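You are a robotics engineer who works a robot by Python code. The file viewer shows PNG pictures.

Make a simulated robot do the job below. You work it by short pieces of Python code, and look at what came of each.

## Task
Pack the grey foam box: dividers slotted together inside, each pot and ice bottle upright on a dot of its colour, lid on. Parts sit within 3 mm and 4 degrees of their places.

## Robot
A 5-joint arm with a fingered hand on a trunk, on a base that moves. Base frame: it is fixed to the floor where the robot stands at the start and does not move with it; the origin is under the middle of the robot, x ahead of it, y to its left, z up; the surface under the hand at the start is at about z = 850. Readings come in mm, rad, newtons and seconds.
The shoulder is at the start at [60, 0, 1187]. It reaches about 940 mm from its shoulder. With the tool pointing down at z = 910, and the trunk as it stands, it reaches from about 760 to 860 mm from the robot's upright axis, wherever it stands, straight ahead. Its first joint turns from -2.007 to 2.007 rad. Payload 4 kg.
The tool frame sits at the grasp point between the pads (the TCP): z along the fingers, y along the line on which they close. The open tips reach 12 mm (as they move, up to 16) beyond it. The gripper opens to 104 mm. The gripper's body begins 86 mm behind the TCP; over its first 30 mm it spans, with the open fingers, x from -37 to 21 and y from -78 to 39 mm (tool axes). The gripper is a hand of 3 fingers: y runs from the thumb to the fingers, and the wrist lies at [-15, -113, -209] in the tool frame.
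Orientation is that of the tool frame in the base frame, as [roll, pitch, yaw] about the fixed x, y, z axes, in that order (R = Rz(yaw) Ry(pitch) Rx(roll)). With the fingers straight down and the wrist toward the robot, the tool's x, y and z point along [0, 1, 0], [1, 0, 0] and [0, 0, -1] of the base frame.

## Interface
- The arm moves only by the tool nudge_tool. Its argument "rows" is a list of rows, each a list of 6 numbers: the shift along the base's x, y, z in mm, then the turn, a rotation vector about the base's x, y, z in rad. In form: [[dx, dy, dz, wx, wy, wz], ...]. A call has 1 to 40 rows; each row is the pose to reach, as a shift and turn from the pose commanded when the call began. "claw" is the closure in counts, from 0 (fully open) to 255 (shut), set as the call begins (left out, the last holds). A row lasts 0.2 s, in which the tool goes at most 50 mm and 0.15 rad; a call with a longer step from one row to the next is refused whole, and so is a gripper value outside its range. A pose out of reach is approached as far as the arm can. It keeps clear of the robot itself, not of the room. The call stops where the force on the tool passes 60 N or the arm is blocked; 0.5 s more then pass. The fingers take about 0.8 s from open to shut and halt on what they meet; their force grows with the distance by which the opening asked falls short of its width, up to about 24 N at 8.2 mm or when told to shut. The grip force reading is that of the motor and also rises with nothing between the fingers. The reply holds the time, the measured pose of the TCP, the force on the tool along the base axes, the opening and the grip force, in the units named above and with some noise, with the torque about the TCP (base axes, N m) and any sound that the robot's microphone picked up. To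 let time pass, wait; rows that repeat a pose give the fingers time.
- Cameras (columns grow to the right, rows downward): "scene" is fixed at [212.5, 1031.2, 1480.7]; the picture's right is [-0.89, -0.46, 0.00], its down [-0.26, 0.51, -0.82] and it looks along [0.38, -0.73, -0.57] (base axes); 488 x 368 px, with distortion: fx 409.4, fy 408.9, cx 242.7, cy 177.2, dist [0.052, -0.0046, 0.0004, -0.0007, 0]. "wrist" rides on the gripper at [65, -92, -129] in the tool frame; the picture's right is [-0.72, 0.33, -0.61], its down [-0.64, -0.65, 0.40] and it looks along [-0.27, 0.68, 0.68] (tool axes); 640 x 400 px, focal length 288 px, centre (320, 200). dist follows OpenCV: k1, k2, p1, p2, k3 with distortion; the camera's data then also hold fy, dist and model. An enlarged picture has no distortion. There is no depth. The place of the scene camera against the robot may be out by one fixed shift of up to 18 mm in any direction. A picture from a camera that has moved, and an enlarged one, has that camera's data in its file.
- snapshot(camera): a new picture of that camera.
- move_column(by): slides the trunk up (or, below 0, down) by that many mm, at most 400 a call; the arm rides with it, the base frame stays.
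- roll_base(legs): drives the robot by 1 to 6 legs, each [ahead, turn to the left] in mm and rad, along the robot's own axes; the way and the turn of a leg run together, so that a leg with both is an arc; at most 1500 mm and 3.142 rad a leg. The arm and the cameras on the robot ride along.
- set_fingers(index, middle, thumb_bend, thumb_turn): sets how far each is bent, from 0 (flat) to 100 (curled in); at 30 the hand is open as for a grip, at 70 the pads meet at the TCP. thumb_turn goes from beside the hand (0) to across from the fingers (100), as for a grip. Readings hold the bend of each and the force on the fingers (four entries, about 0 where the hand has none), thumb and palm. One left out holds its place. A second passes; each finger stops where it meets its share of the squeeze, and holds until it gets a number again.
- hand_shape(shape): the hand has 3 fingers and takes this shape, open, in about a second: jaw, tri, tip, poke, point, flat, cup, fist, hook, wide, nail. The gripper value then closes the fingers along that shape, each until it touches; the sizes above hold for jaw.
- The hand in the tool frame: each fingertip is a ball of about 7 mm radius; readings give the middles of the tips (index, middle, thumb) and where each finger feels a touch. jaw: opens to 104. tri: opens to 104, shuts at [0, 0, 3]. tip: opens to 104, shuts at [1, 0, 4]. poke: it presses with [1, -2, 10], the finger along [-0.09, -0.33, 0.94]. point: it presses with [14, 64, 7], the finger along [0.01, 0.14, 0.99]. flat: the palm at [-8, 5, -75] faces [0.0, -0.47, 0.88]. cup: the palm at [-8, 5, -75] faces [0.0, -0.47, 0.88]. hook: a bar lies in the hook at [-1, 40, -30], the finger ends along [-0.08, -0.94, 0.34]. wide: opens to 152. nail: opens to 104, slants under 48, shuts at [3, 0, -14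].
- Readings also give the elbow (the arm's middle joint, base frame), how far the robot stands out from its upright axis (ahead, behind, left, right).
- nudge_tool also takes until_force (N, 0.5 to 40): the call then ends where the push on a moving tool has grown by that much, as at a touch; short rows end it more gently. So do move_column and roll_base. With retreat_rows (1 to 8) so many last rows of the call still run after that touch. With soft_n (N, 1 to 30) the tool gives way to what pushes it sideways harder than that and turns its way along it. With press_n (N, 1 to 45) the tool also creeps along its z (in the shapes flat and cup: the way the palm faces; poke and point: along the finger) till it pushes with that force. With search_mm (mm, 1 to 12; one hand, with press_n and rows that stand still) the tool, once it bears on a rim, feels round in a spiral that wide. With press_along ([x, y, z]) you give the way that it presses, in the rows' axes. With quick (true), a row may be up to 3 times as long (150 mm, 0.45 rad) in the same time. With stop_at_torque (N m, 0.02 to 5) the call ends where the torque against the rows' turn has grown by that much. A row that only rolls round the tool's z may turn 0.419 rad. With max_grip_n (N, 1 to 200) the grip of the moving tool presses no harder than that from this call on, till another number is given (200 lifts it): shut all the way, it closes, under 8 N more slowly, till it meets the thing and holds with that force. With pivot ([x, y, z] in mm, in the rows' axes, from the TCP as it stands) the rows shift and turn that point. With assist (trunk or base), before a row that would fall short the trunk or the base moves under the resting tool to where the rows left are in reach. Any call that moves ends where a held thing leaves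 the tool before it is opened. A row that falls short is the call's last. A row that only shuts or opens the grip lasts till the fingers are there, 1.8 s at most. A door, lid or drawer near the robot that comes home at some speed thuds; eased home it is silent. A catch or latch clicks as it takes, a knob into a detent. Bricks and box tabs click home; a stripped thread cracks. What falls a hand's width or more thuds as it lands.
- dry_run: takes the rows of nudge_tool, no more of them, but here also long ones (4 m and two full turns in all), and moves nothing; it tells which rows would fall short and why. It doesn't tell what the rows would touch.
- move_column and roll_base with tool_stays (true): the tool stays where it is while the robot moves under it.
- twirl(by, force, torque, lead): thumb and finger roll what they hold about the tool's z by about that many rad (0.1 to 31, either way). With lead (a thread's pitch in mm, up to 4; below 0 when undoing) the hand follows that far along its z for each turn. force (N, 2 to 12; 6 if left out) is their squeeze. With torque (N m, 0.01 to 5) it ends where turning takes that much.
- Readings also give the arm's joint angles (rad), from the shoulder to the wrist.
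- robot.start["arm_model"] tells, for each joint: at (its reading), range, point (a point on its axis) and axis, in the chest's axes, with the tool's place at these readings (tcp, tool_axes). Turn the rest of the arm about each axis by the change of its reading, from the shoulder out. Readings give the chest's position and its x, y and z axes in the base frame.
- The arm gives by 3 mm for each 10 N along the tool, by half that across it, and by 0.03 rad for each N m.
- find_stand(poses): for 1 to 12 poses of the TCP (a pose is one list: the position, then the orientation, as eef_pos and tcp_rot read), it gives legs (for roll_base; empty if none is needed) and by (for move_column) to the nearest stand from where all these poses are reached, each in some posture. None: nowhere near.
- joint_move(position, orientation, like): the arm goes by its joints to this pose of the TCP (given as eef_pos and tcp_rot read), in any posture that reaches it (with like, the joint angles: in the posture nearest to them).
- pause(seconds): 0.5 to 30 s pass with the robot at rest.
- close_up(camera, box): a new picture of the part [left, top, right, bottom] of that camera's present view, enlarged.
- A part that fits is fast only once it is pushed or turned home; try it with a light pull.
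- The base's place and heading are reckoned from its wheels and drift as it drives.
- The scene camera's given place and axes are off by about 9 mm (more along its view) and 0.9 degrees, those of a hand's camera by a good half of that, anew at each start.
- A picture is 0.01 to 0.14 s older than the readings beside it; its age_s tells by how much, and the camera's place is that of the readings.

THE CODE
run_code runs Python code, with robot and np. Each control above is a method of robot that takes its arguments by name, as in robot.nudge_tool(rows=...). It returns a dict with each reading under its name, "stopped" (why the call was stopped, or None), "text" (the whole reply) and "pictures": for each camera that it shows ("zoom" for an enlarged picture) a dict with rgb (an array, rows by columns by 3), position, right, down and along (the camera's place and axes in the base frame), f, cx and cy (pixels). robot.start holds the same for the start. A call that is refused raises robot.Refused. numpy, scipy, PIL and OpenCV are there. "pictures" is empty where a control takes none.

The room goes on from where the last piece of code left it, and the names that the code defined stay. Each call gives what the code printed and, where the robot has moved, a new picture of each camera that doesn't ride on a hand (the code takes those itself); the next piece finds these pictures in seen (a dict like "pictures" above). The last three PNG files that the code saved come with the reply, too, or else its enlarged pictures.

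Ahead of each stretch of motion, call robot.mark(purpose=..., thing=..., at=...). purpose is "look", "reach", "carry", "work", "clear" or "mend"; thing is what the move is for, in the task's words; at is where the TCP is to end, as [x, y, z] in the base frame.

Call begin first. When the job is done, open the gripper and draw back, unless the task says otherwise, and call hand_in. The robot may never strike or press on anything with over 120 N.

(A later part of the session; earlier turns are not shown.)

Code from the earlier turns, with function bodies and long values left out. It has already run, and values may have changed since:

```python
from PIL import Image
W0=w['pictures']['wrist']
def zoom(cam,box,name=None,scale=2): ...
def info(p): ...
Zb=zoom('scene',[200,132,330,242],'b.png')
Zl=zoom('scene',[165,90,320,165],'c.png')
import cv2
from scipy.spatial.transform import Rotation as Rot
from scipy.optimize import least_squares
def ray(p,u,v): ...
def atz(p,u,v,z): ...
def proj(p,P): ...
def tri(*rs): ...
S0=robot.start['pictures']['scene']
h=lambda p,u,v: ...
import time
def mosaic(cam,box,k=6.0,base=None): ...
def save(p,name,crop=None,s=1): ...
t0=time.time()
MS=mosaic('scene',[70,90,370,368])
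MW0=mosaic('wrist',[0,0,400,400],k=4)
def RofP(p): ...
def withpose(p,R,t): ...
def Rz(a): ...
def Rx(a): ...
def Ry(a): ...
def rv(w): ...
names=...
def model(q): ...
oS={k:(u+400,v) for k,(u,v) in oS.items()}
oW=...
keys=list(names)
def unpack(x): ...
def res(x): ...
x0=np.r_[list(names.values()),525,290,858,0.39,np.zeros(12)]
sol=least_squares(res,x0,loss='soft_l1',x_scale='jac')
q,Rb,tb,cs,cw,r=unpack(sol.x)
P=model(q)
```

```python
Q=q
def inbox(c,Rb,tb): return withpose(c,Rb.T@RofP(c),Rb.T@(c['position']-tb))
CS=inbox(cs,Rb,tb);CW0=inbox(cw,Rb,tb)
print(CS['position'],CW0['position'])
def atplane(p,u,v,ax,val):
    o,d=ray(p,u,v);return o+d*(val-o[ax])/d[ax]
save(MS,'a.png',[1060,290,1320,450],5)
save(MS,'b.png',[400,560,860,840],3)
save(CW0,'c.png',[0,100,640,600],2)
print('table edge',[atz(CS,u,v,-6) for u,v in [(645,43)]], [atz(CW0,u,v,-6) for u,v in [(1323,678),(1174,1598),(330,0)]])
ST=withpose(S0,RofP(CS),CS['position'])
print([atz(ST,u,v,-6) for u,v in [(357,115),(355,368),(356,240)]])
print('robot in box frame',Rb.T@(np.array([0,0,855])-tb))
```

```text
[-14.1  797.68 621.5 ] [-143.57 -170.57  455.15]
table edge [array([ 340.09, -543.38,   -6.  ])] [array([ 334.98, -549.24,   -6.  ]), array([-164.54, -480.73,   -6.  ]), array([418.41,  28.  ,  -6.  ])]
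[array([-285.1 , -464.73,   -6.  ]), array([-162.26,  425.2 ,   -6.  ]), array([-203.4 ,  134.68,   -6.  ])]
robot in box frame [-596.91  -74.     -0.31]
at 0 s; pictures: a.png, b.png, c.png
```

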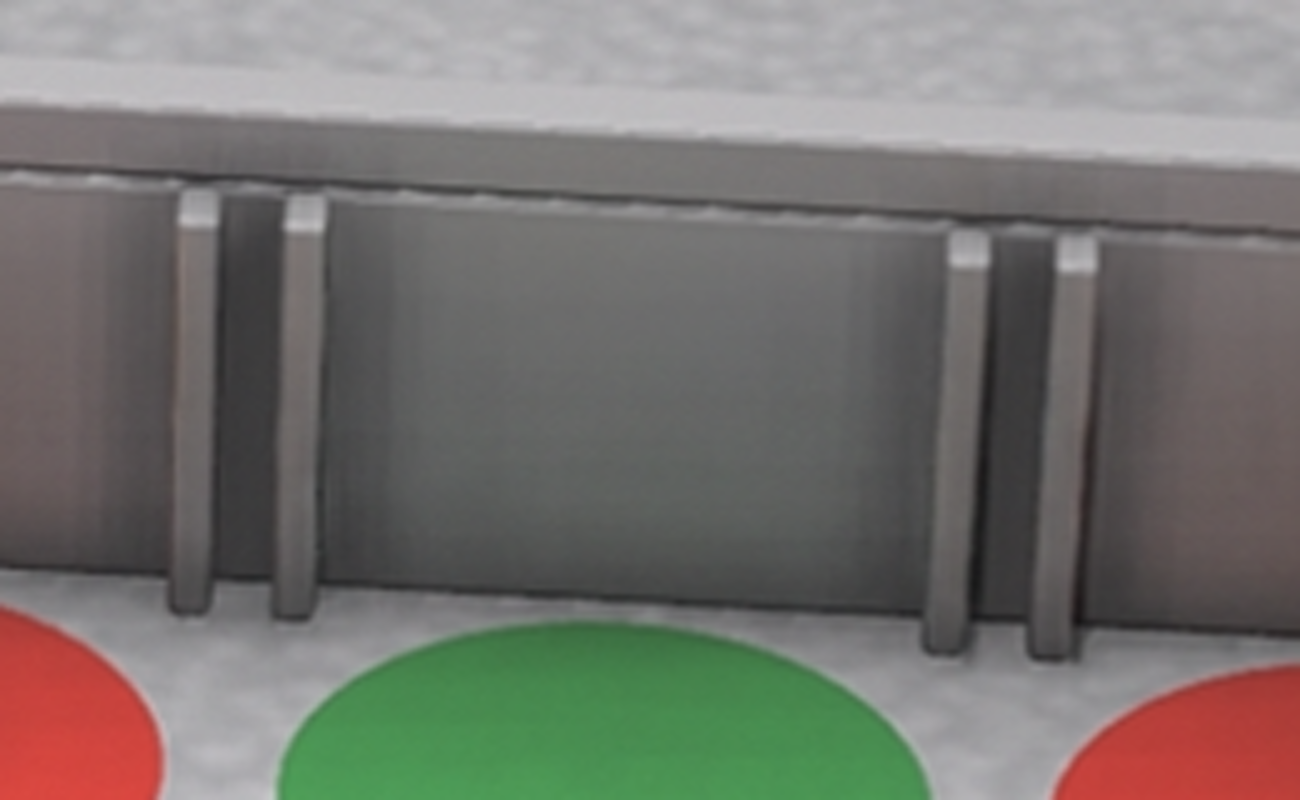

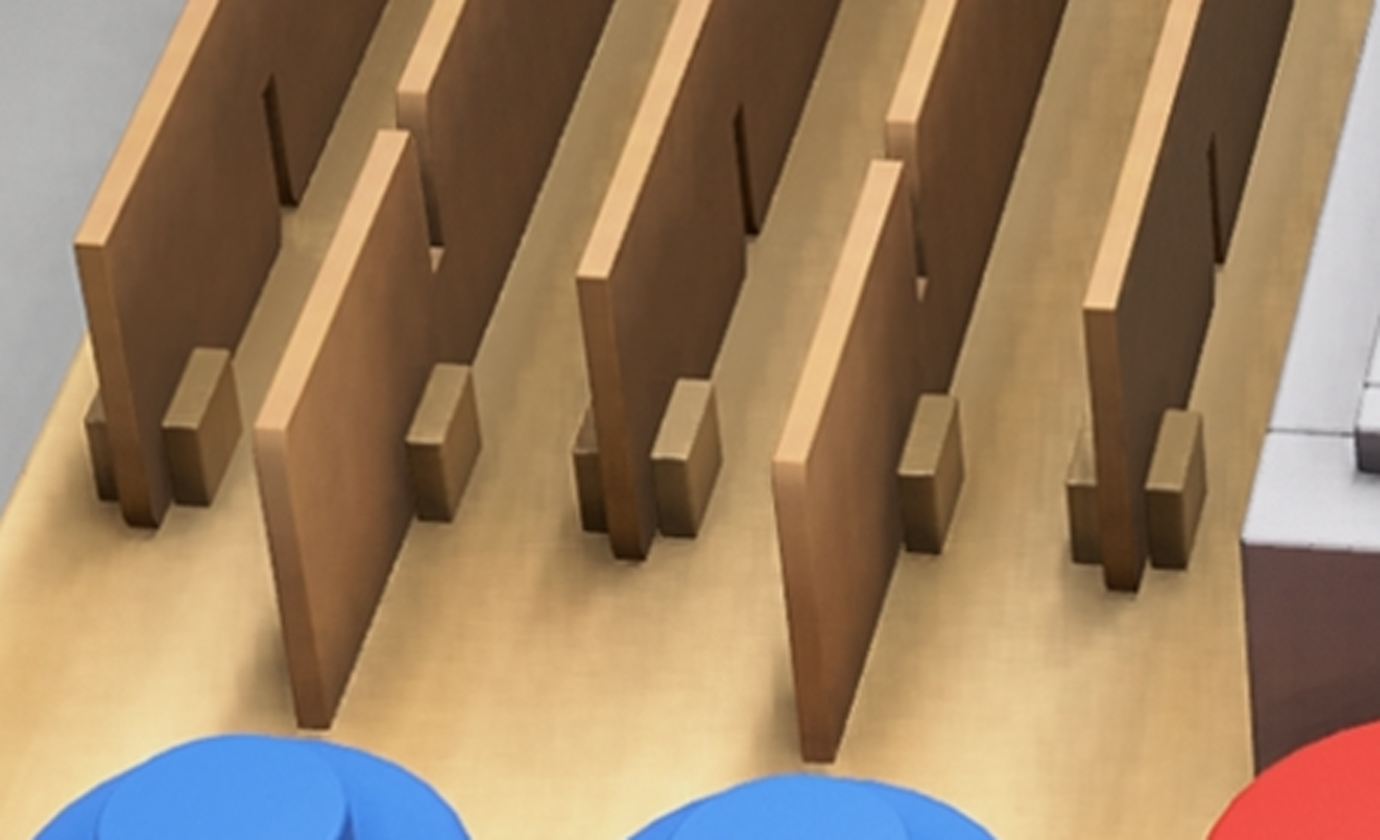

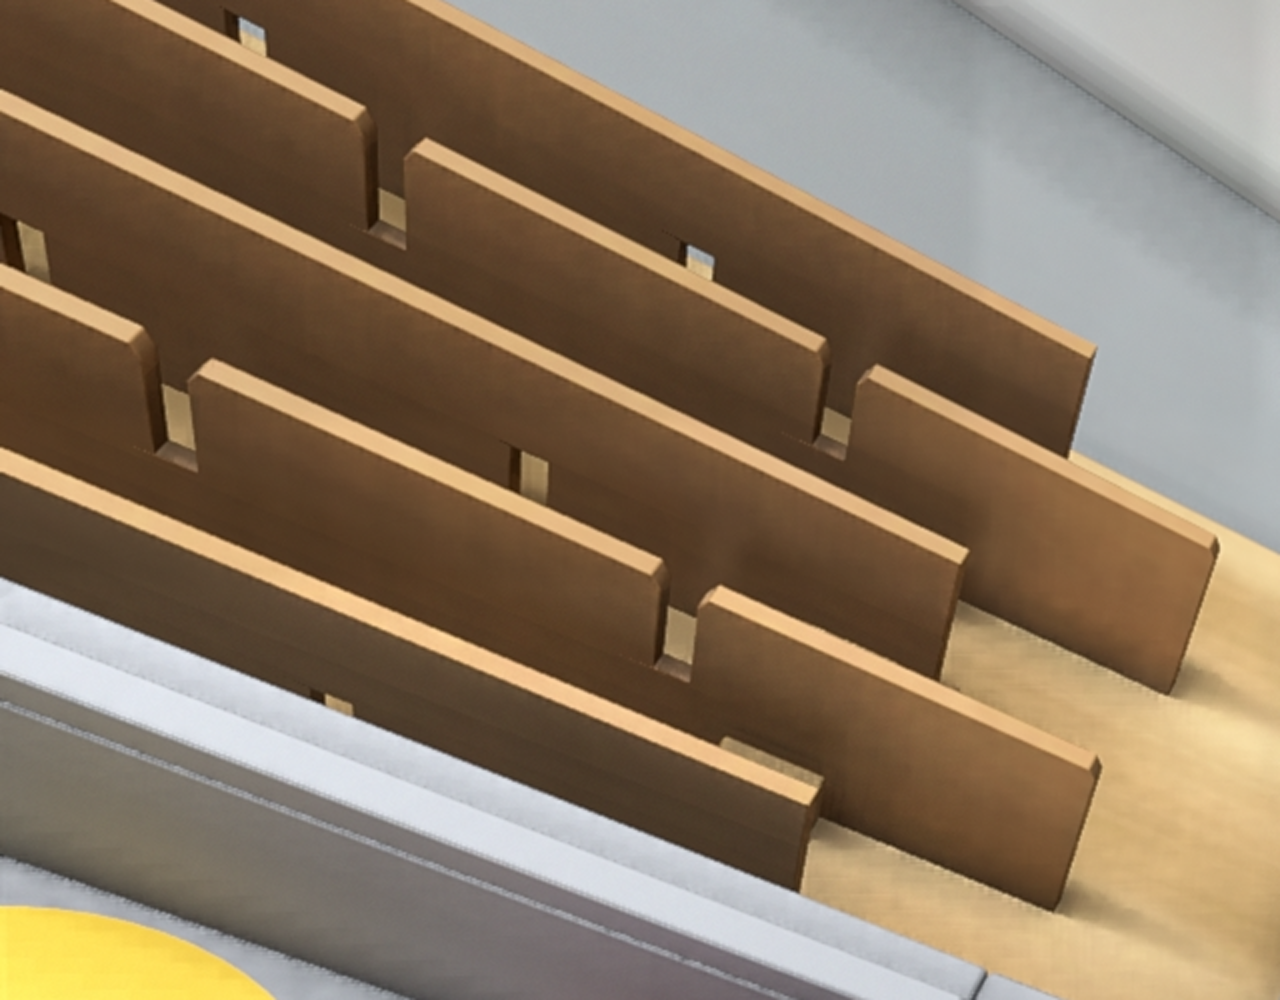

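```python
g=lambda u,v:(1060+(u+.5)/5-.5,290+(v+.5)/5-.5)
for u,v in [(168,612),(210,614),(272,617),(314,619),(922,653),(967,655),(1029,658),(1075,660)]: print('rib foot',atz(CS,*g(u,v),17.8))
for u,v in [(178,227),(218,229),(284,232),(324,234),(948,266),(990,268),(1056,272),(1097,274)]: print('rib top',atplane(CS,*g(u,v),1,-127.5))
g=lambda u,v:(400+(u+.5)/3-.5,560+(v+.5)/3-.5)
for u,v in [(77,243),(105,245),(259,428),(288,430),(579,276),(608,278),(776,461),(806,463),(1085,308),(1116,310)]: print('div top',atz(CS,*g(u,v),47))
for u,v in [(1152,567),(1187,569),(1073,562)]: print('block foot',atz(CS,*g(u,v),0))
print('block top',[atplane(CS,*g(u,v),1,91) for u,v in [(1147,488),(1183,490),(1068,481),(1100,483)]])
g=lambda u,v:((u+.5)/2-.5,100+(v+.5)/2-.5)
for u,v in [(128,343),(142,365),(150,452),(196,471),(189,383),(203,376),(647,578),(657,592),(653,664),(690,681),(698,606),(712,599),(1088,773),(1094,783),(1055,910)]: print('long',atplane(CW0,*g(u,v),0,176.9))
for u,v in [(512,446),(549,461)]: print('short',atplane(CW0,*g(u,v),0,208.7))
# pots: silhouettes by colour
hsv=cv2.cvtColor(MS['rgb'],cv2.COLOR_RGB2HSV)
tops={'R1':(881,104),'R2':(432,270),'R3':(715,293),'R4':(1372,372),'G1':(1359,144),'G2':(1111,312),'Y1':(311,492),'Y2':(1010,548),'Y3':(1370,577)}
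print('G3',tri(ray(CS,681,139),ray(CW0,985,512)))
for k,(u,v) in tops.items(): print(k,atz(CS,u,v+750,60))
```

```text
rib foot [  40.79 -128.4    17.8 ]
rib foot [  37.01 -128.44   17.8 ]
rib foot [  31.42 -128.5    17.8 ]
rib foot [  27.64 -128.54   17.8 ]
rib foot [ -26.95 -128.35   17.8 ]
rib foot [ -30.97 -128.42   17.8 ]
rib foot [ -36.51 -128.48   17.8 ]
rib foot [ -40.62 -128.55   17.8 ]
rib top [  40.62 -127.5    58.78]
rib top [  37.1  -127.5    58.79]
rib top [  31.28 -127.5    58.83]
rib top [  27.76 -127.5    58.84]
rib top [ -26.99 -127.5    58.87]
rib top [ -30.66 -127.5    58.89]
rib top [ -36.43 -127.5    58.83]
rib top [ -40.01 -127.5    58.84]
div top [276.38  97.85  47.  ]
div top [272.78  97.9   47.  ]
div top [244.  130.9  47. ]
div top [240.4  130.93  47.  ]
div top [212.42  98.24  47.  ]
div top [208.74  98.28  47.  ]
div top [180.41 130.94  47.  ]
div top [176.73 130.95  47.  ]
div top [148.67  98.39  47.  ]
div top [144.78  98.41  47.  ]
block foot [143.91  92.43   0.  ]
block foot [139.39  92.38   0.  ]
block foot [154.16  92.44   0.  ]
block top [array([144.15,  91.  ,  12.01]), array([139.51,  91.  ,  12.06]), array([154.31,  91.  ,  12.34]), array([150.18,  91.  ,  12.35])]
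long [176.9    4.    45.69]
long [176.9    2.59  42.01]
long [176.9    2.95  21.68]
long [176.9   -2.82  21.86]
long [176.9   -3.11  42.67]
long [176.9   -4.98  45.78]
long [176.9  -63.21  44.69]
long [176.9  -64.76  42.24]
long [176.9  -65.18  22.67]
long [176.9  -70.71  22.36]
long [176.9  -70.6   43.32]
long [176.9  -72.41  46.71]
long [ 176.9  -131.2    44.96]
long [ 176.9  -132.56   42.93]
long [ 176.9  -132.89    0.08]
short [208.7  -31.69  22.98]
short [208.7  -37.05  23.47]
G3 (array([ 258.26, -288.12,   61.43]), [np.float64(1.210752287703054), np.float64(1.2107522877030972)])
R1 [ 87.56 209.62  60.  ]
R2 [213.6  295.31  60.  ]
R3 [125.85 296.26  60.  ]
R4 [-71.56 308.17  60.  ]
G1 [-69.29 213.31  60.  ]
G2 [  6.08 292.4   60.  ]
Y1 [223.18 379.17  60.  ]
Y2 [ 27.92 379.3   60.  ]
Y3 [-69.58 379.41  60.  ]
at 0 s; pictures: none, as the robot has not moved
```

```python
M=mosaic('scene',[330,60,488,368],k=3);save(M,'a.png',s=1.3)
MB=withpose(M,RofP(CS),CS['position'])
M2=mosaic('scene',[265,0,345,50],k=6);save(M2,'b.png',s=2)
M3=mosaic('wrist',[240,100,640,400],k=3);save(M3,'c.png')
print('door foot',atz(ST,400,177,-855),atz(ST,470,188,-855))
```

```text
door foot [ -802.29 -1349.41  -855.  ] [-1184.62 -1274.9   -855.  ]
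at 0 s; pictures: a.png, b.png, c.png
```

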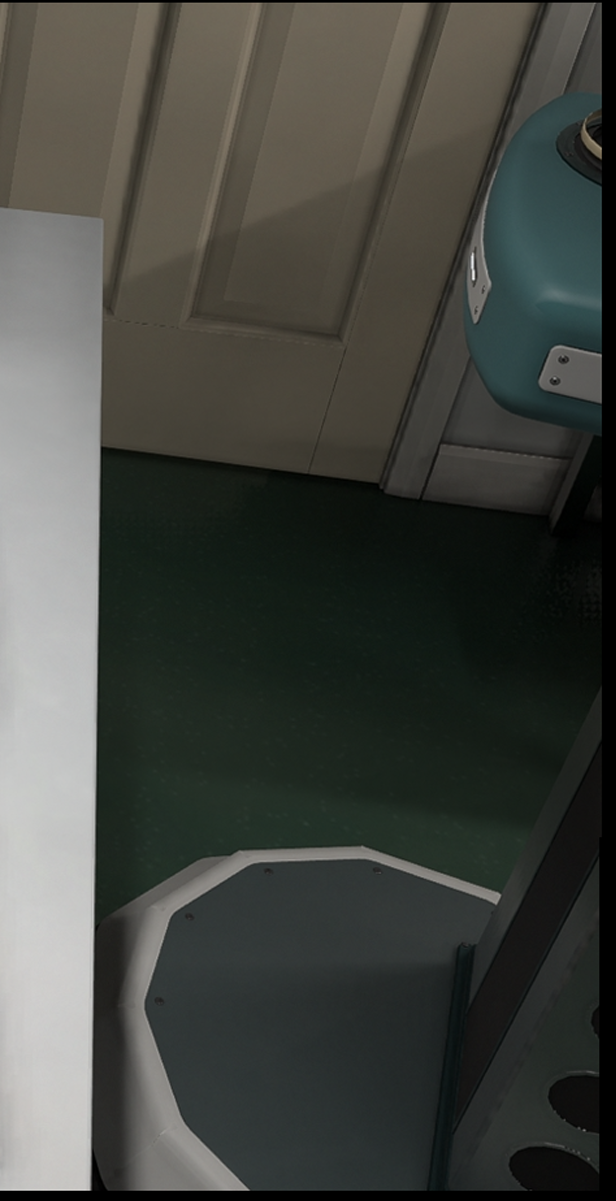

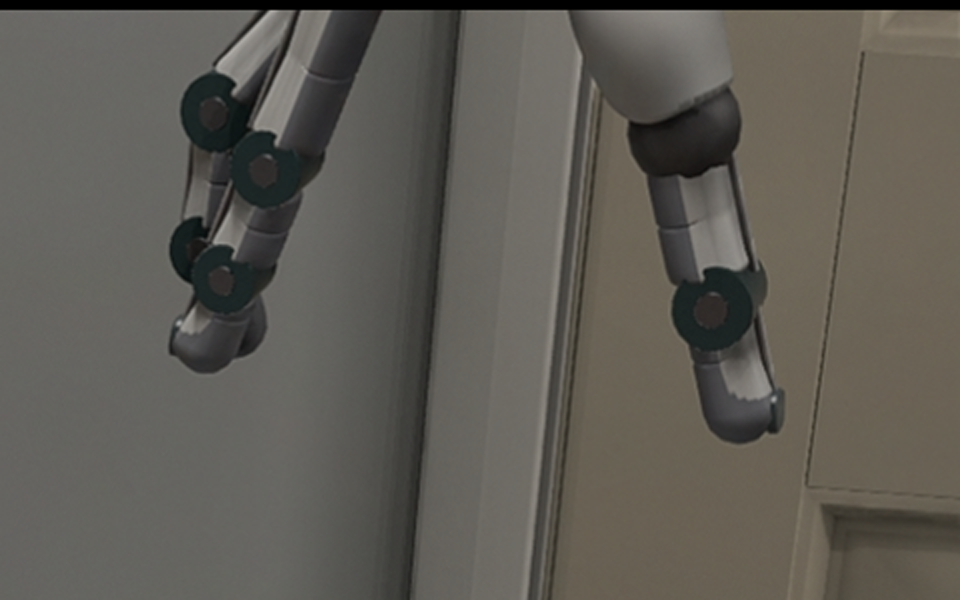

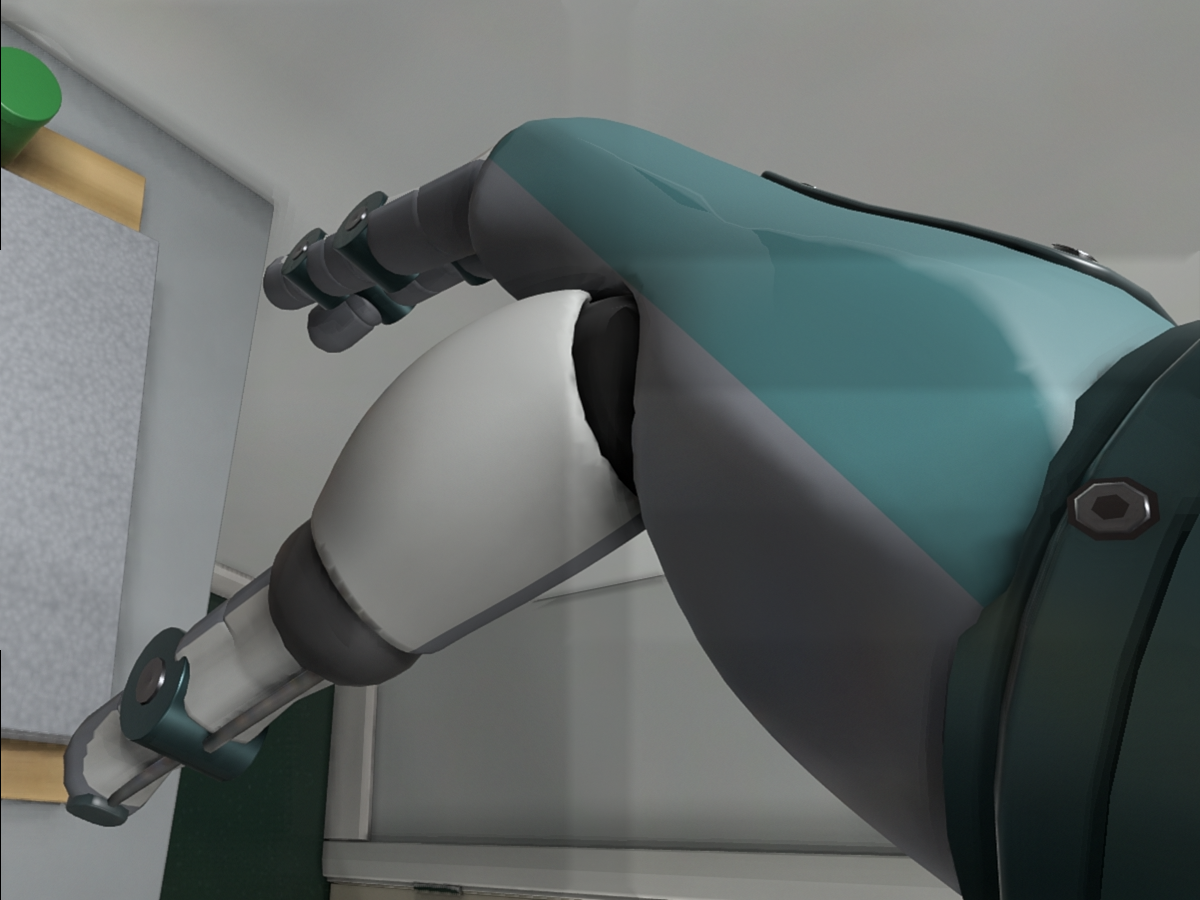

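```python
MBw=withpose(M,RofP(cs),cs['position'])
for z in (120,160,200,240,280):
    pts=np.array([atz(MBw,u/1.3,v/1.3,z)[:2] for u,v in [(362,847),(239,851),(166,905),(135,1005),(168,1130)]])
    print(z,np.linalg.norm(pts,axis=1),np.degrees(np.arctan2(pts[:,1],pts[:,0])))
for z in (20,60,100,140):
    pts=np.array([atz(MBw,u/1.3,v/1.3,z)[:2] for u,v in [(200,860),(103,925),(93,1010),(100,1180)]])
    print('low',z,np.linalg.norm(pts,axis=1),np.degrees(np.arctan2(pts[:,1],pts[:,0])))
im=cv2.convertScaleAbs(M['rgb'],alpha=3.0);save(im,'a.png',s=1.3)
AM=robot.start['arm_model']
JI=[0,1,3,5,6]
def fk(qq):
    """qq: 7 joint readings -> pose in chest axes"""
    R=np.eye(3);t=np.zeros(3)
    for i in JI:
        a=np.array(AM['axis'][i]);a=a/np.linalg.norm(a);p=np.array(AM['point'][i]);Ri=rv(a*(qq[i]-AM['at'][i]))
        t=t+R@(p-Ri@p);R=R@Ri
    T=np.array(AM['tool_axes']).T;U,_,Vt=np.linalg.svd(T)
    return R@np.array(AM['tcp'])+t,R@U@Vt
p,R=fk(robot.start['joint angles']);print(p,R)
print(Rot.from_euler('xyz',robot.start['tcp_rot']).as_matrix())
A_T=R.T@np.array(AM['axis'][6]);W_T=R.T@(np.array(AM['point'][5])-p);print('roll axis in tool',A_T*100,W_T)
P_=np.array(AM['point']);print(np.linalg.norm(P_[3]-P_[1]),np.linalg.norm(P_[5]-P_[3]))
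import inspect
print([m for m in dir(robot) if not m.startswith('_')])
print(robot.dry_run(rows=[[100,0,-100,0,0,0],[250,0,-250,0,0,0],[-100,0,-250,0,0,0]])['text'])
```

```text
120 [369.66 345.94 297.64 236.09 184.73] [-81.04 -59.41 -39.24 -12.55  21.75]
160 [330.06 313.66 276.06 230.88 198.11] [-79.13 -55.59 -33.53  -4.85  29.21]
200 [290.94 283.09 257.66 229.98 214.4 ] [-76.69 -50.92 -26.93   3.04  35.64]
240 [252.5  254.84 243.17 233.44 232.99] [-73.51 -45.17 -19.43  10.86  41.09]
280 [215.12 229.77 233.32 241.06 253.37] [-69.21 -38.08 -11.15  18.31  45.71]
low 20 [417.95 361.   288.98 229.36] [-59.71 -37.12 -21.13  20.48]
low 60 [385.64 339.84 277.91 239.73] [-56.83 -32.73 -15.26  26.3 ]
low 100 [354.48 320.93 269.97 252.36] [-53.44 -27.78  -8.98  31.58]
low 140 [324.8  304.71 265.45 266.92] [-49.41 -22.26  -2.4   36.33]
[550.26  12.5   -5.35] [[ 0.  1.  0.]
 [ 1. -0. -0.]
 [-0.  0. -1.]]
[[ 0.  1.  0.]
 [ 1. -0. -0.]
 [-0.  0. -1.]]
roll axis in tool [ 0.03 60.03 79.97] [ -14.95 -113.34 -208.83]
341.3681883245713 356.6416408665707
['Refused', 'start']
every row is in reach
fingertips at the last pose, as now bent (base frame): [[508.0, 19.0, 928.0], [509.0, 2.0, 927.0], [391.0, 13.0, 929.0]]
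at 0 s; pictures: scene, a.png
```

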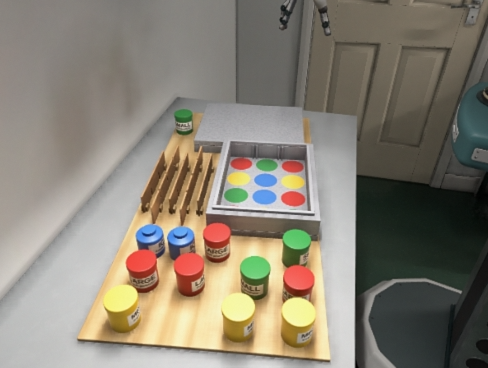

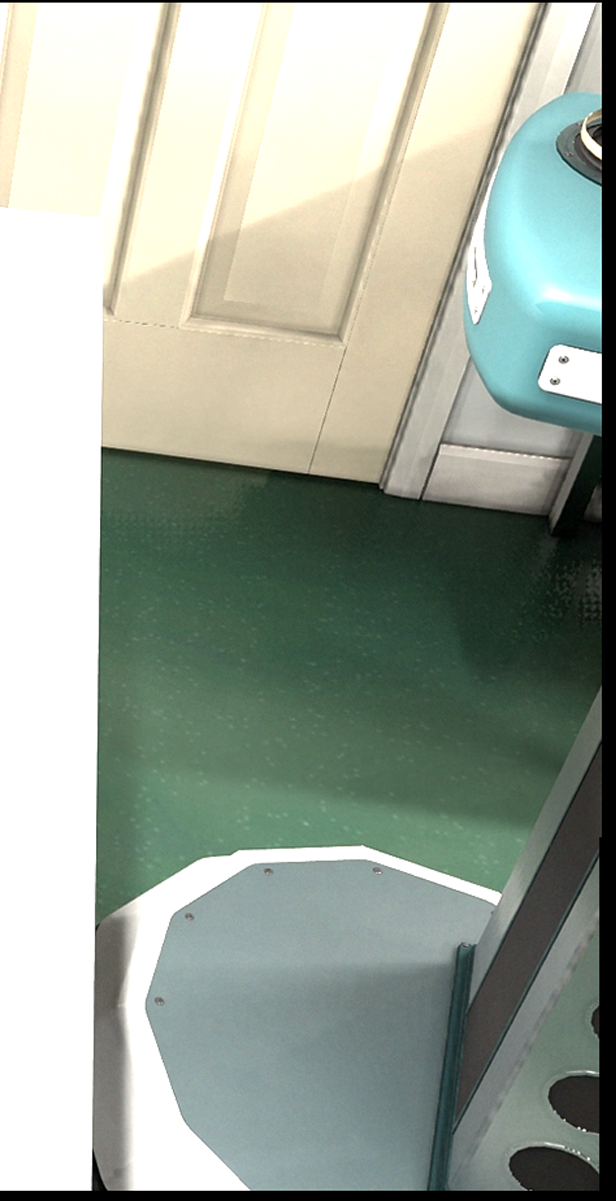

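```python
rs=[robot.snapshot(camera='wrist') for i in range(6)]
print(rs[0].keys()); print(rs[0]['text'])
print(np.array([r['pictures']['wrist']['position'] for r in rs]))
print(np.array([r['pictures']['wrist']['along'] for r in rs])*100)
d=robot.dry_run(rows=[[-200,0,0,0,0,0]]);print(d.keys(),d['text'])
```

```text
dict_keys(['stopped', 'text', 'taken', 'pictures'])
taken
[[ 457.    78.6 1309.3]
 [ 457.    78.6 1309.3]
 [ 457.    78.6 1309.3]
 [ 457.    78.6 1309.3]
 [ 457.    78.6 1309.3]
 [ 457.    78.6 1309.3]]
[[ 68.28 -27.13 -67.85]
 [ 68.28 -27.13 -67.85]
 [ 68.28 -27.13 -67.85]
 [ 68.28 -27.13 -67.85]
 [ 68.28 -27.13 -67.85]
 [ 68.28 -27.13 -67.85]]
dict_keys(['stopped', 'text', 'would fall short', 'fingertips at the last pose, as now bent (base frame)', 'pictures']) would fall short: row 1 (row 1: joint 2 at its end (1 is at the shoulder); short by 86.0 mm and 0.0 rad; the last pose is in reach with the trunk moved by -400.0 mm; with assist the robot looks for a place from which the rows are in reach)
fingertips at the last pose, as now bent (base frame): [[408.0, 19.0, 1178.0], [409.0, 2.0, 1177.0], [291.0, 13.0, 1179.0]]
at 0 s; pictures: scene
```

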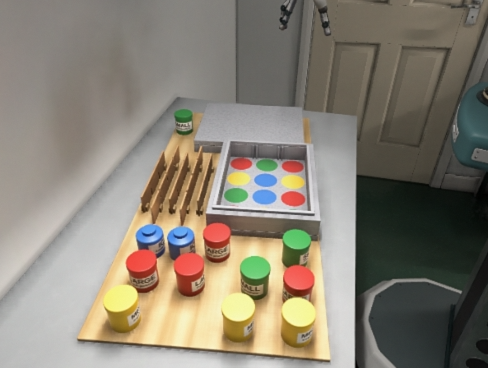

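```python
A_T=np.array([0.0003,0.6003,0.7997]);A_T/=np.linalg.norm(A_T)
RNG=np.array(AM['range'])
class St: pass
G=St();G.log=[];G.views=[]
def pose_of(r): return np.array(r['eef_pos'],float),Rot.from_euler('xyz',r['tcp_rot']).as_matrix()
def resync(r):
    """take the chest and the commanded pose from a reading"""
    G.r=r;G.q=np.array(r['joint angles'],float)
    G.CR=Rz(r['robot x, y, heading'][2]);G.Cp=np.array(r['chest position'],float)
    G.p,G.R=FK(G.q)
def FK(q):
    p,R=fk(q);return G.Cp+G.CR@p,G.CR@R
def ik(p,con,q0,pt=np.zeros(3)):
    """tool point pt at p; con: list of (tool vector, world vector[, weight])"""
    def f(x):
        q=np.zeros(7);q[JI]=x;P,R=FK(q)
        e=[P+R@pt-p]
        for c in con: e.append((c[2] if len(c)>2 else 300)*(R@np.array(c[0],float)-np.array(c[1],float)))
        e.append(1e-3*(x-q0[JI]));return np.concatenate(e)
    s=least_squares(f,np.clip(q0[JI],RNG[JI,0]+1e-4,RNG[JI,1]-1e-4),bounds=(RNG[JI,0],RNG[JI,1]))
    q=np.zeros(7);q[JI]=s.x;return q,np.linalg.norm(s.fun[:3]),np.linalg.norm(s.fun[3:-5])/300
def rows_of(poses):
    return [list(map(float,np.r_[p-G.p,Rot.from_matrix(R@G.R.T).as_rotvec()])) for p,R in poses]
def brief(r):
    print('t',r['time'],'stopped',r['stopped'],'| pos',r['eef_pos'],'cmd',G.p.round(1),'| F',r['force'],'T',r['torque'],'| open',r['opening'],'grip',r['gripper_force'],r['finger forces'],'| q',r['joint angles'],{k:r[k] for k in r if k not in robot.start})
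def run(qs,**kw):
    poses=[FK(q) for q in qs];rows=rows_of(poses)
    r=robot.nudge_tool(rows=rows,**kw);G.r=r;G.log.append(r)
    if r['stopped'] or 'short' in r['text']: print('TEXT',r['text'][:400]);resync(r)
    else:
        G.p,G.R=poses[-1];G.q=qs[-1].copy()
        if abs(r['chest position'][2]-G.Cp[2])>2.5:
            print('trunk moved',r['chest position']);G.Cp[2]=r['chest position'][2];G.q=ik(G.p,[([0,0,1],G.R[:,2]),([0,1,0],G.R[:,1])],np.array(r['joint angles']))[0]
    brief(r);return r
def timed(qs,v=32,w=0.11,acc=3):
    """resample a dense joint path into rows: at most v mm and w rad a row, eased at both ends"""
    qs=np.array(qs);ps=[FK(q) for q in qs]
    ds=[max(np.linalg.norm(b[0]-a[0])/v,Rot.from_matrix(b[1]@a[1].T).magnitude()/w,np.abs(qb-qa).max()/0.2,1e-9) for a,b,qa,qb in zip(ps,ps[1:],qs,qs[1:])]
    s=np.r_[0,np.cumsum(ds)];L=s[-1]
    n=1
    while True:
        prof=np.minimum(1,np.minimum(np.arange(1,n+1),np.arange(n,0,-1))/acc)
        if prof.sum()>=L: break
        n+=1
    u=np.cumsum(prof)/prof.sum()*L
    return [np.array([np.interp(x,s,qs[:,j]) for j in range(7)]) for x in u]
def jpath(q1,n=40): return [G.q+(q1-G.q)*u for u in np.linspace(0,1,n)]
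resync(robot.start);print(G.p,robot.start['eef_pos'])
CAM_T=np.array([65,-92,-129.])
q1,e,ea=ik(np.array([315,13,1105.]),[(A_T,[np.sin(.12),0,-np.cos(.12)])],G.q);p,R=FK(q1);print(q1,e,ea,p+R@CAM_T)
qs=timed(jpath(q1));print(len(qs),robot.dry_run(rows=rows_of([FK(q) for q in qs]))['text'])
```

```text
[ 550.65   13.85 1180.75] [550.5, 13.6, 1180.0]
[ 0.   -0.24  0.    2.45  0.    0.81 -0.07] 2.7106510222506347e-09 2.4156996871672843e-11 [ 295.8    78.16 1262.21]
10 every row is in reach
fingertips at the last pose, as now bent (base frame): [[363.0, 21.0, 1073.0], [364.0, 4.0, 1072.0], [262.0, 9.0, 1133.0]]
at 0 s; pictures: scene
```

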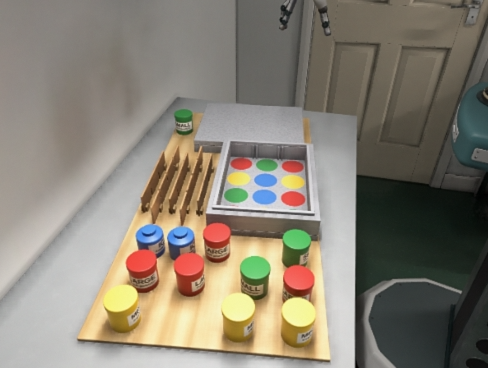

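```python
robot.mark(purpose='look',thing='table front before driving up to the dividers',at=[315,13,1105])
r=run(qs,claw=218)
print(r['fingertips'],r['bend'],r['pictures'].keys())
def wshot(name=None,s=2):
    p=robot.snapshot(camera='wrist')['pictures']['wrist']
    if name: save(p,name,s=s)
    return p
W1=wshot('a.png')
```

```text
t 2.5 stopped None | pos [315.5, 13.6, 1106.1] cmd [ 315.   13. 1105.] | F [0.7, 0.1, -0.2] T [0.01, -0.02, 0.0] | open 14.2 grip 0.1 [0.0, 0.0, 0.0, 0.0, 0.0, 0.0] | q [0.0, -0.241, 0.0, 2.45, 0.0, 0.808, -0.065] {"joints allow a turn about the tool's z of": [0.0, 0.0]}
[[5.9, 13.7, 3.8], [-11.0, 15.9, 4.0], [-0.2, -15.2, 3.0]] [64.0, 64.0, 65.0, 100.0] dict_keys([])
at 2 s; pictures: scene, a.png
```

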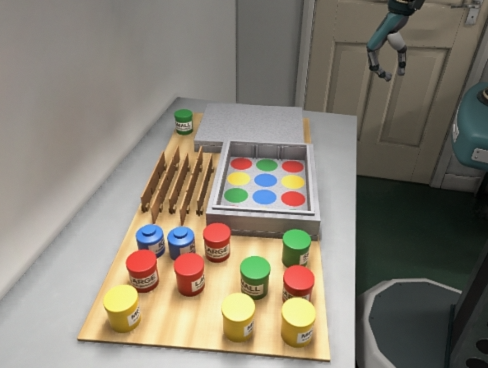

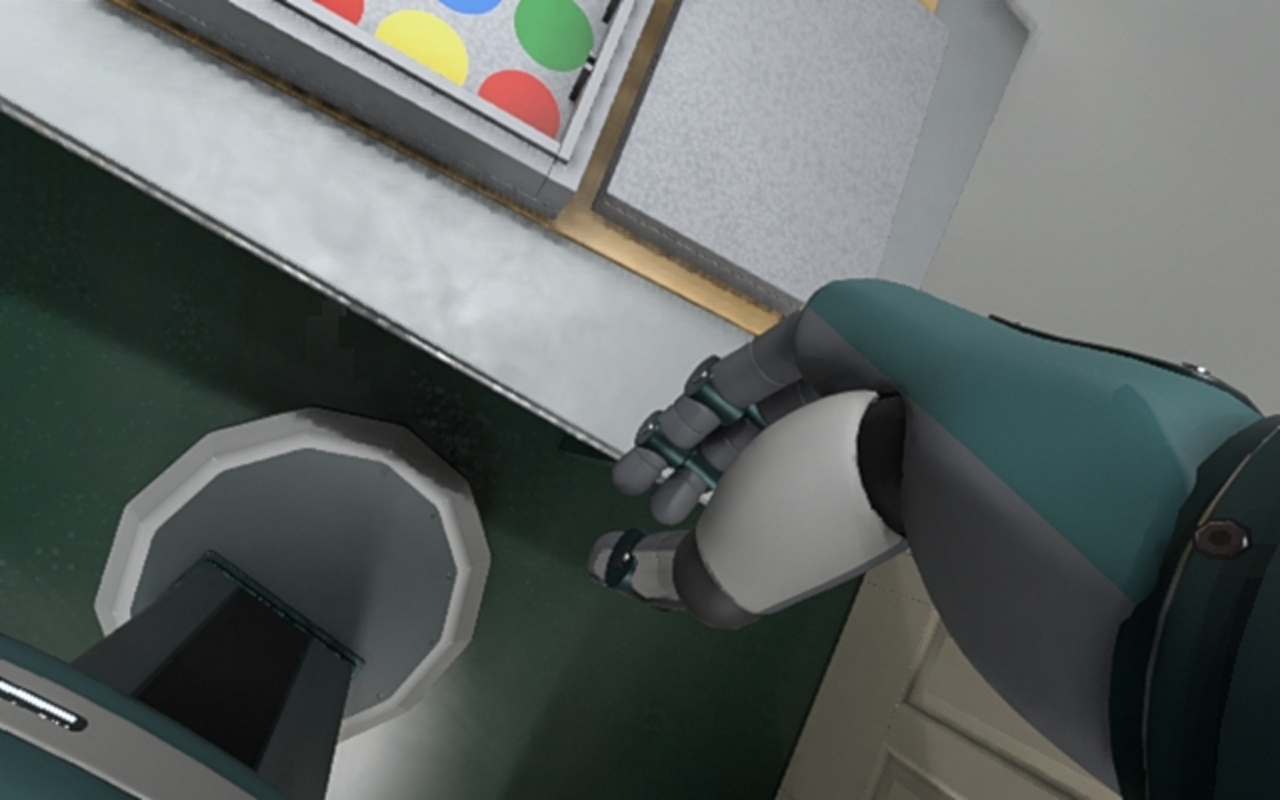

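```python
MW1=mosaic('wrist',[0,0,500,300],k=3);G.views.append((MW1,G.r))
save(cv2.convertScaleAbs(MW1['rgb'],alpha=1.6),'a.png')
MH1=mosaic('scene',[350,0,431,100],k=6);save(MH1,'b.png',s=2);RH1=G.r
print('leg foot',atz(W1,560/2,448/2,0),atz(W1,575/2,440/2,0))
for z in (60,120,180): print(z,[np.linalg.norm(atz(W1,u/2,v/2,z)[:2]).round() for u,v in [(95,605),(128,495),(205,432),(310,405),(405,425),(467,478),(492,555),(472,645)]])
print('table edge',atz(W1,0,98/2,850),atz(W1,615/2,455/2,850))
STw=withpose(S0,RofP(cs),cs['position'])
print('chest',tri(ray(STw,457,133),ray(W1,20,352)))
print([atplane(STw,u,v,1,0) for u,v in [(452,140),(460,160),(475,168),(462,100)]])
print('column',atz(W1,210/2,552/2,240),atz(W1,362/2,662/2,240))
```

```text
leg foot [ 450.77 -210.2     0.  ] [ 486.97 -223.56    0.  ]
60 [np.float64(326.0), np.float64(310.0), np.float64(292.0), np.float64(279.0), np.float64(278.0), np.float64(289.0), np.float64(308.0), np.float64(335.0)]
120 [np.float64(301.0), np.float64(294.0), np.float64(283.0), np.float64(278.0), np.float64(280.0), np.float64(287.0), np.float64(299.0), np.float64(317.0)]
180 [np.float64(276.0), np.float64(279.0), np.float64(276.0), np.float64(277.0), np.float64(281.0), np.float64(286.0), np.float64(291.0), np.float64(299.0)]
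table edge [276.52 341.42 850.  ] [369.97 -52.15 850.  ]
chest (array([ 155.58,   91.86, 1023.46]), [np.float64(1.1633180761749946), np.float64(1.1633180761749562)])
[array([155.74,   0.  , 957.07]), array([123.59,   0.  , 907.63]), array([ 86.3,   0. , 895. ]), array([ 164.45,    0.  , 1062.2 ])]
column [-39.46 129.96 240.  ] [ -40.8  -149.69  240.  ]
at 2 s; pictures: a.png, b.png
```

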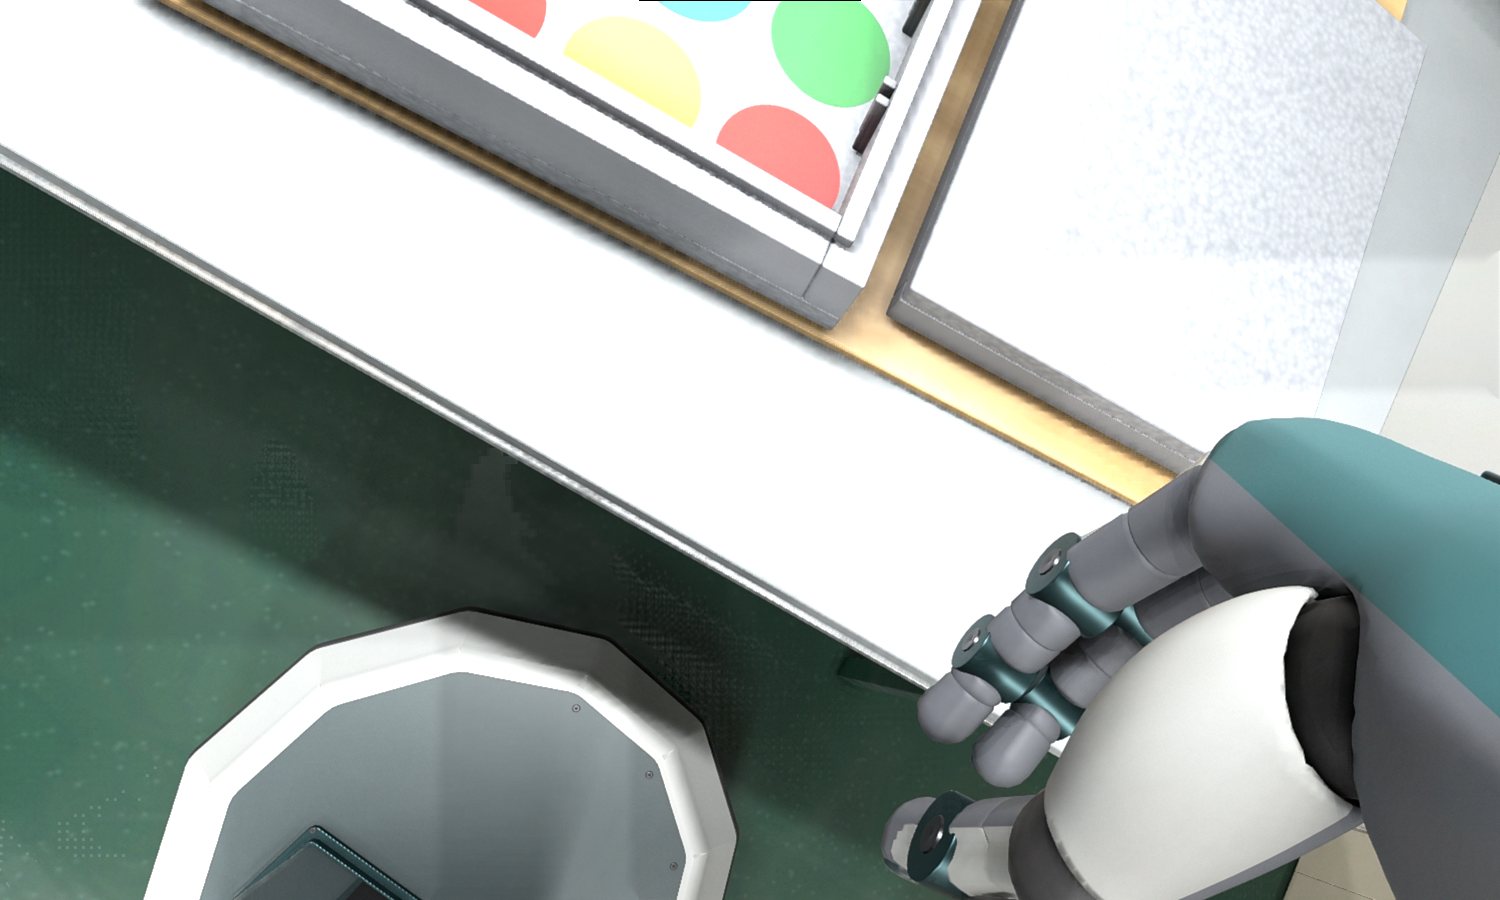

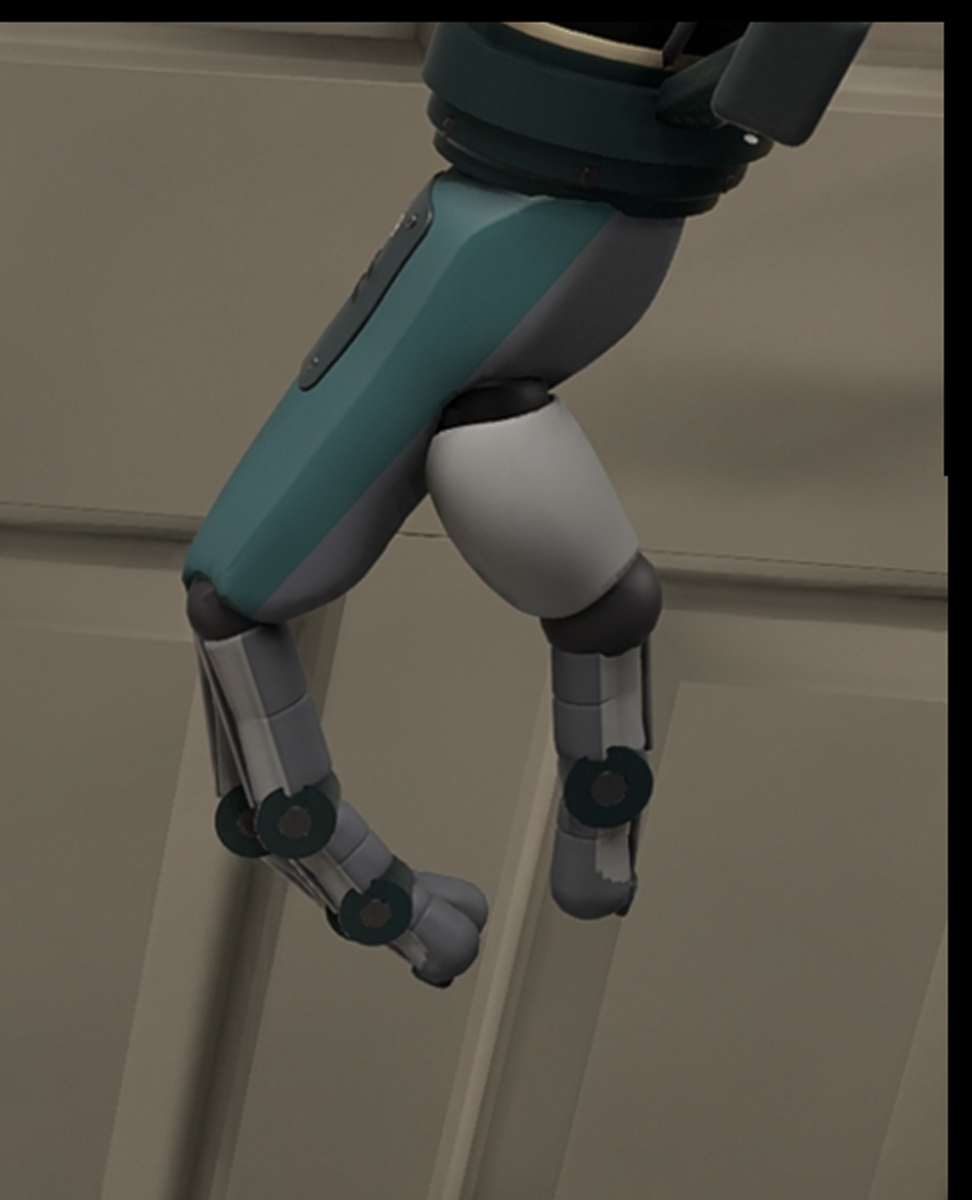

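```python
def intool(c,r):
    p,R=pose_of(r);return withpose(c,R.T@RofP(c),R.T@(c['position']-p))
c=intool(withpose(MH1,RofP(cs),cs['position']),RH1)
for n,(u,v),x in [('idx tip',(448,950),6),('idx DIP',(376,912),12),('idx PIP',(295,822),13),('idx MCP',(218,605),9),('mid tip',(458,903),-11),('th tip',(588,885),0),('th IP',(608,788),8),('th MCP',(600,597),0),('th CMC',(492,425),0),('flange',(590,150),-15)]:
    print(n,atplane(c,u/2,v/2,0,x))
c=intool(withpose(M2,RofP(cs),cs['position']),robot.start)
for n,(u,v),x in [('idx tip',(205,343),6),('idx DIP',(220,281),12),('idx PIP',(263,170),13),('th tip',(738,408),0),('th IP',(711,310),8),('th MCP',(685,125),0)]:
    print('open',n,atplane(c,u/2,v/2,0,x))
```

```text
idx tip [ 6.   21.83  3.79]
idx DIP [ 12.    30.85 -10.49]
idx PIP [ 13.    39.15 -34.  ]
idx MCP [  9.    39.35 -79.81]
mid tip [-11.    20.87   0.3 ]
th tip [ 0.   -5.99  2.13]
th IP [  8.   -17.04 -17.8 ]
th MCP [  0.   -25.48 -52.16]
th CMC [  0.   -17.34 -91.14]
flange [ -15.    -46.4  -129.49]
open idx tip [ 6.   63.93  5.72]
open idx DIP [12.   59.   -9.23]
open idx PIP [ 13.    50.57 -32.89]
open th tip [  0.   -52.26   4.78]
open th IP [  8.   -46.43 -16.08]
open th MCP [ -0.   -34.29 -48.76]
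at 2 s; pictures: none, as the robot has not moved
```

```python
def drive_end(x,y,h,legs):
    for a,t in legs:
        c=a*(np.sinc(t/2/np.pi));x+=c*np.cos(h+t/2);y+=c*np.sin(h+t/2);h+=t
    return x,y,h
YAW=np.arctan2(Rb[1,0],Rb[0,0])
c0=Rb.T@(np.array([0,0,tb[2]])-tb)
def f(v):
    x,y,h=drive_end(c0[0],c0[1],-YAW,[[v[0],v[1]],[v[2],v[3]]])
    return [x+60*np.cos(h)+376,y+60*np.sin(h)+40,(h-0.10)*100,(v[0]-45)]
s=least_squares(f,[40,.7,120,-.15]);legs=[[float(s.x[0]),float(s.x[1])],[float(s.x[2]),float(s.x[3])]];print(legs,drive_end(c0[0],c0[1],-YAW,legs))
robot.mark(purpose='reach',thing='first long divider',at=list(map(float,Rb@[178.7,-25,37]+tb)))
r=robot.roll_base(legs=legs);print(r['text']);resync(r)
W2=wshot('a.png')
```

```text
[[45.0, 0.7530862019508151], [120.98019272537013, -0.27212997168035713]] (np.float64(-435.70024991668157), np.float64(-45.990004998809695), np.float64(0.09999999999999998))
time: 6.3
eef_pos: [410.3, 245.0, 1105.9]
tcp_rot: [-2.615, 0.009, 2.118]
force: [-0.4, 1.1, -0.3]
torque: [0.01, 0.01, -0.02]
opening: 14.5
gripper_force: 0.0
shape: jaw
bend: [64.0, 64.0, 64.0, 100.0]
finger forces: [0.0, 0.1, 0.1, 0.0, 0.0, 0.1]
fingertips: [[5.9, 13.7, 3.8], [-11.0, 15.9, 4.0], [-0.2, -15.2, 3.0]]
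joint angles: [-0.002, -0.239, 0.0, 2.449, 0.0, 0.812, -0.059]
elbow: [154.4, 93.3, 1527.6]
trunk travel left (down, up): [-700.0, 290.0]
robot x, y, heading: [138.8, 87.5, 0.482]
stands out: [396.0, 286.0, 326.0, 326.0]
chest position: [137.8, 86.9, 1186.7]
chest axes: [[0.885, 0.4656, 0.0003], [-0.4656, 0.885, -0.0001], [-0.0003, 0.0, 1.0]]
at 6 s; pictures: scene, a.png
```

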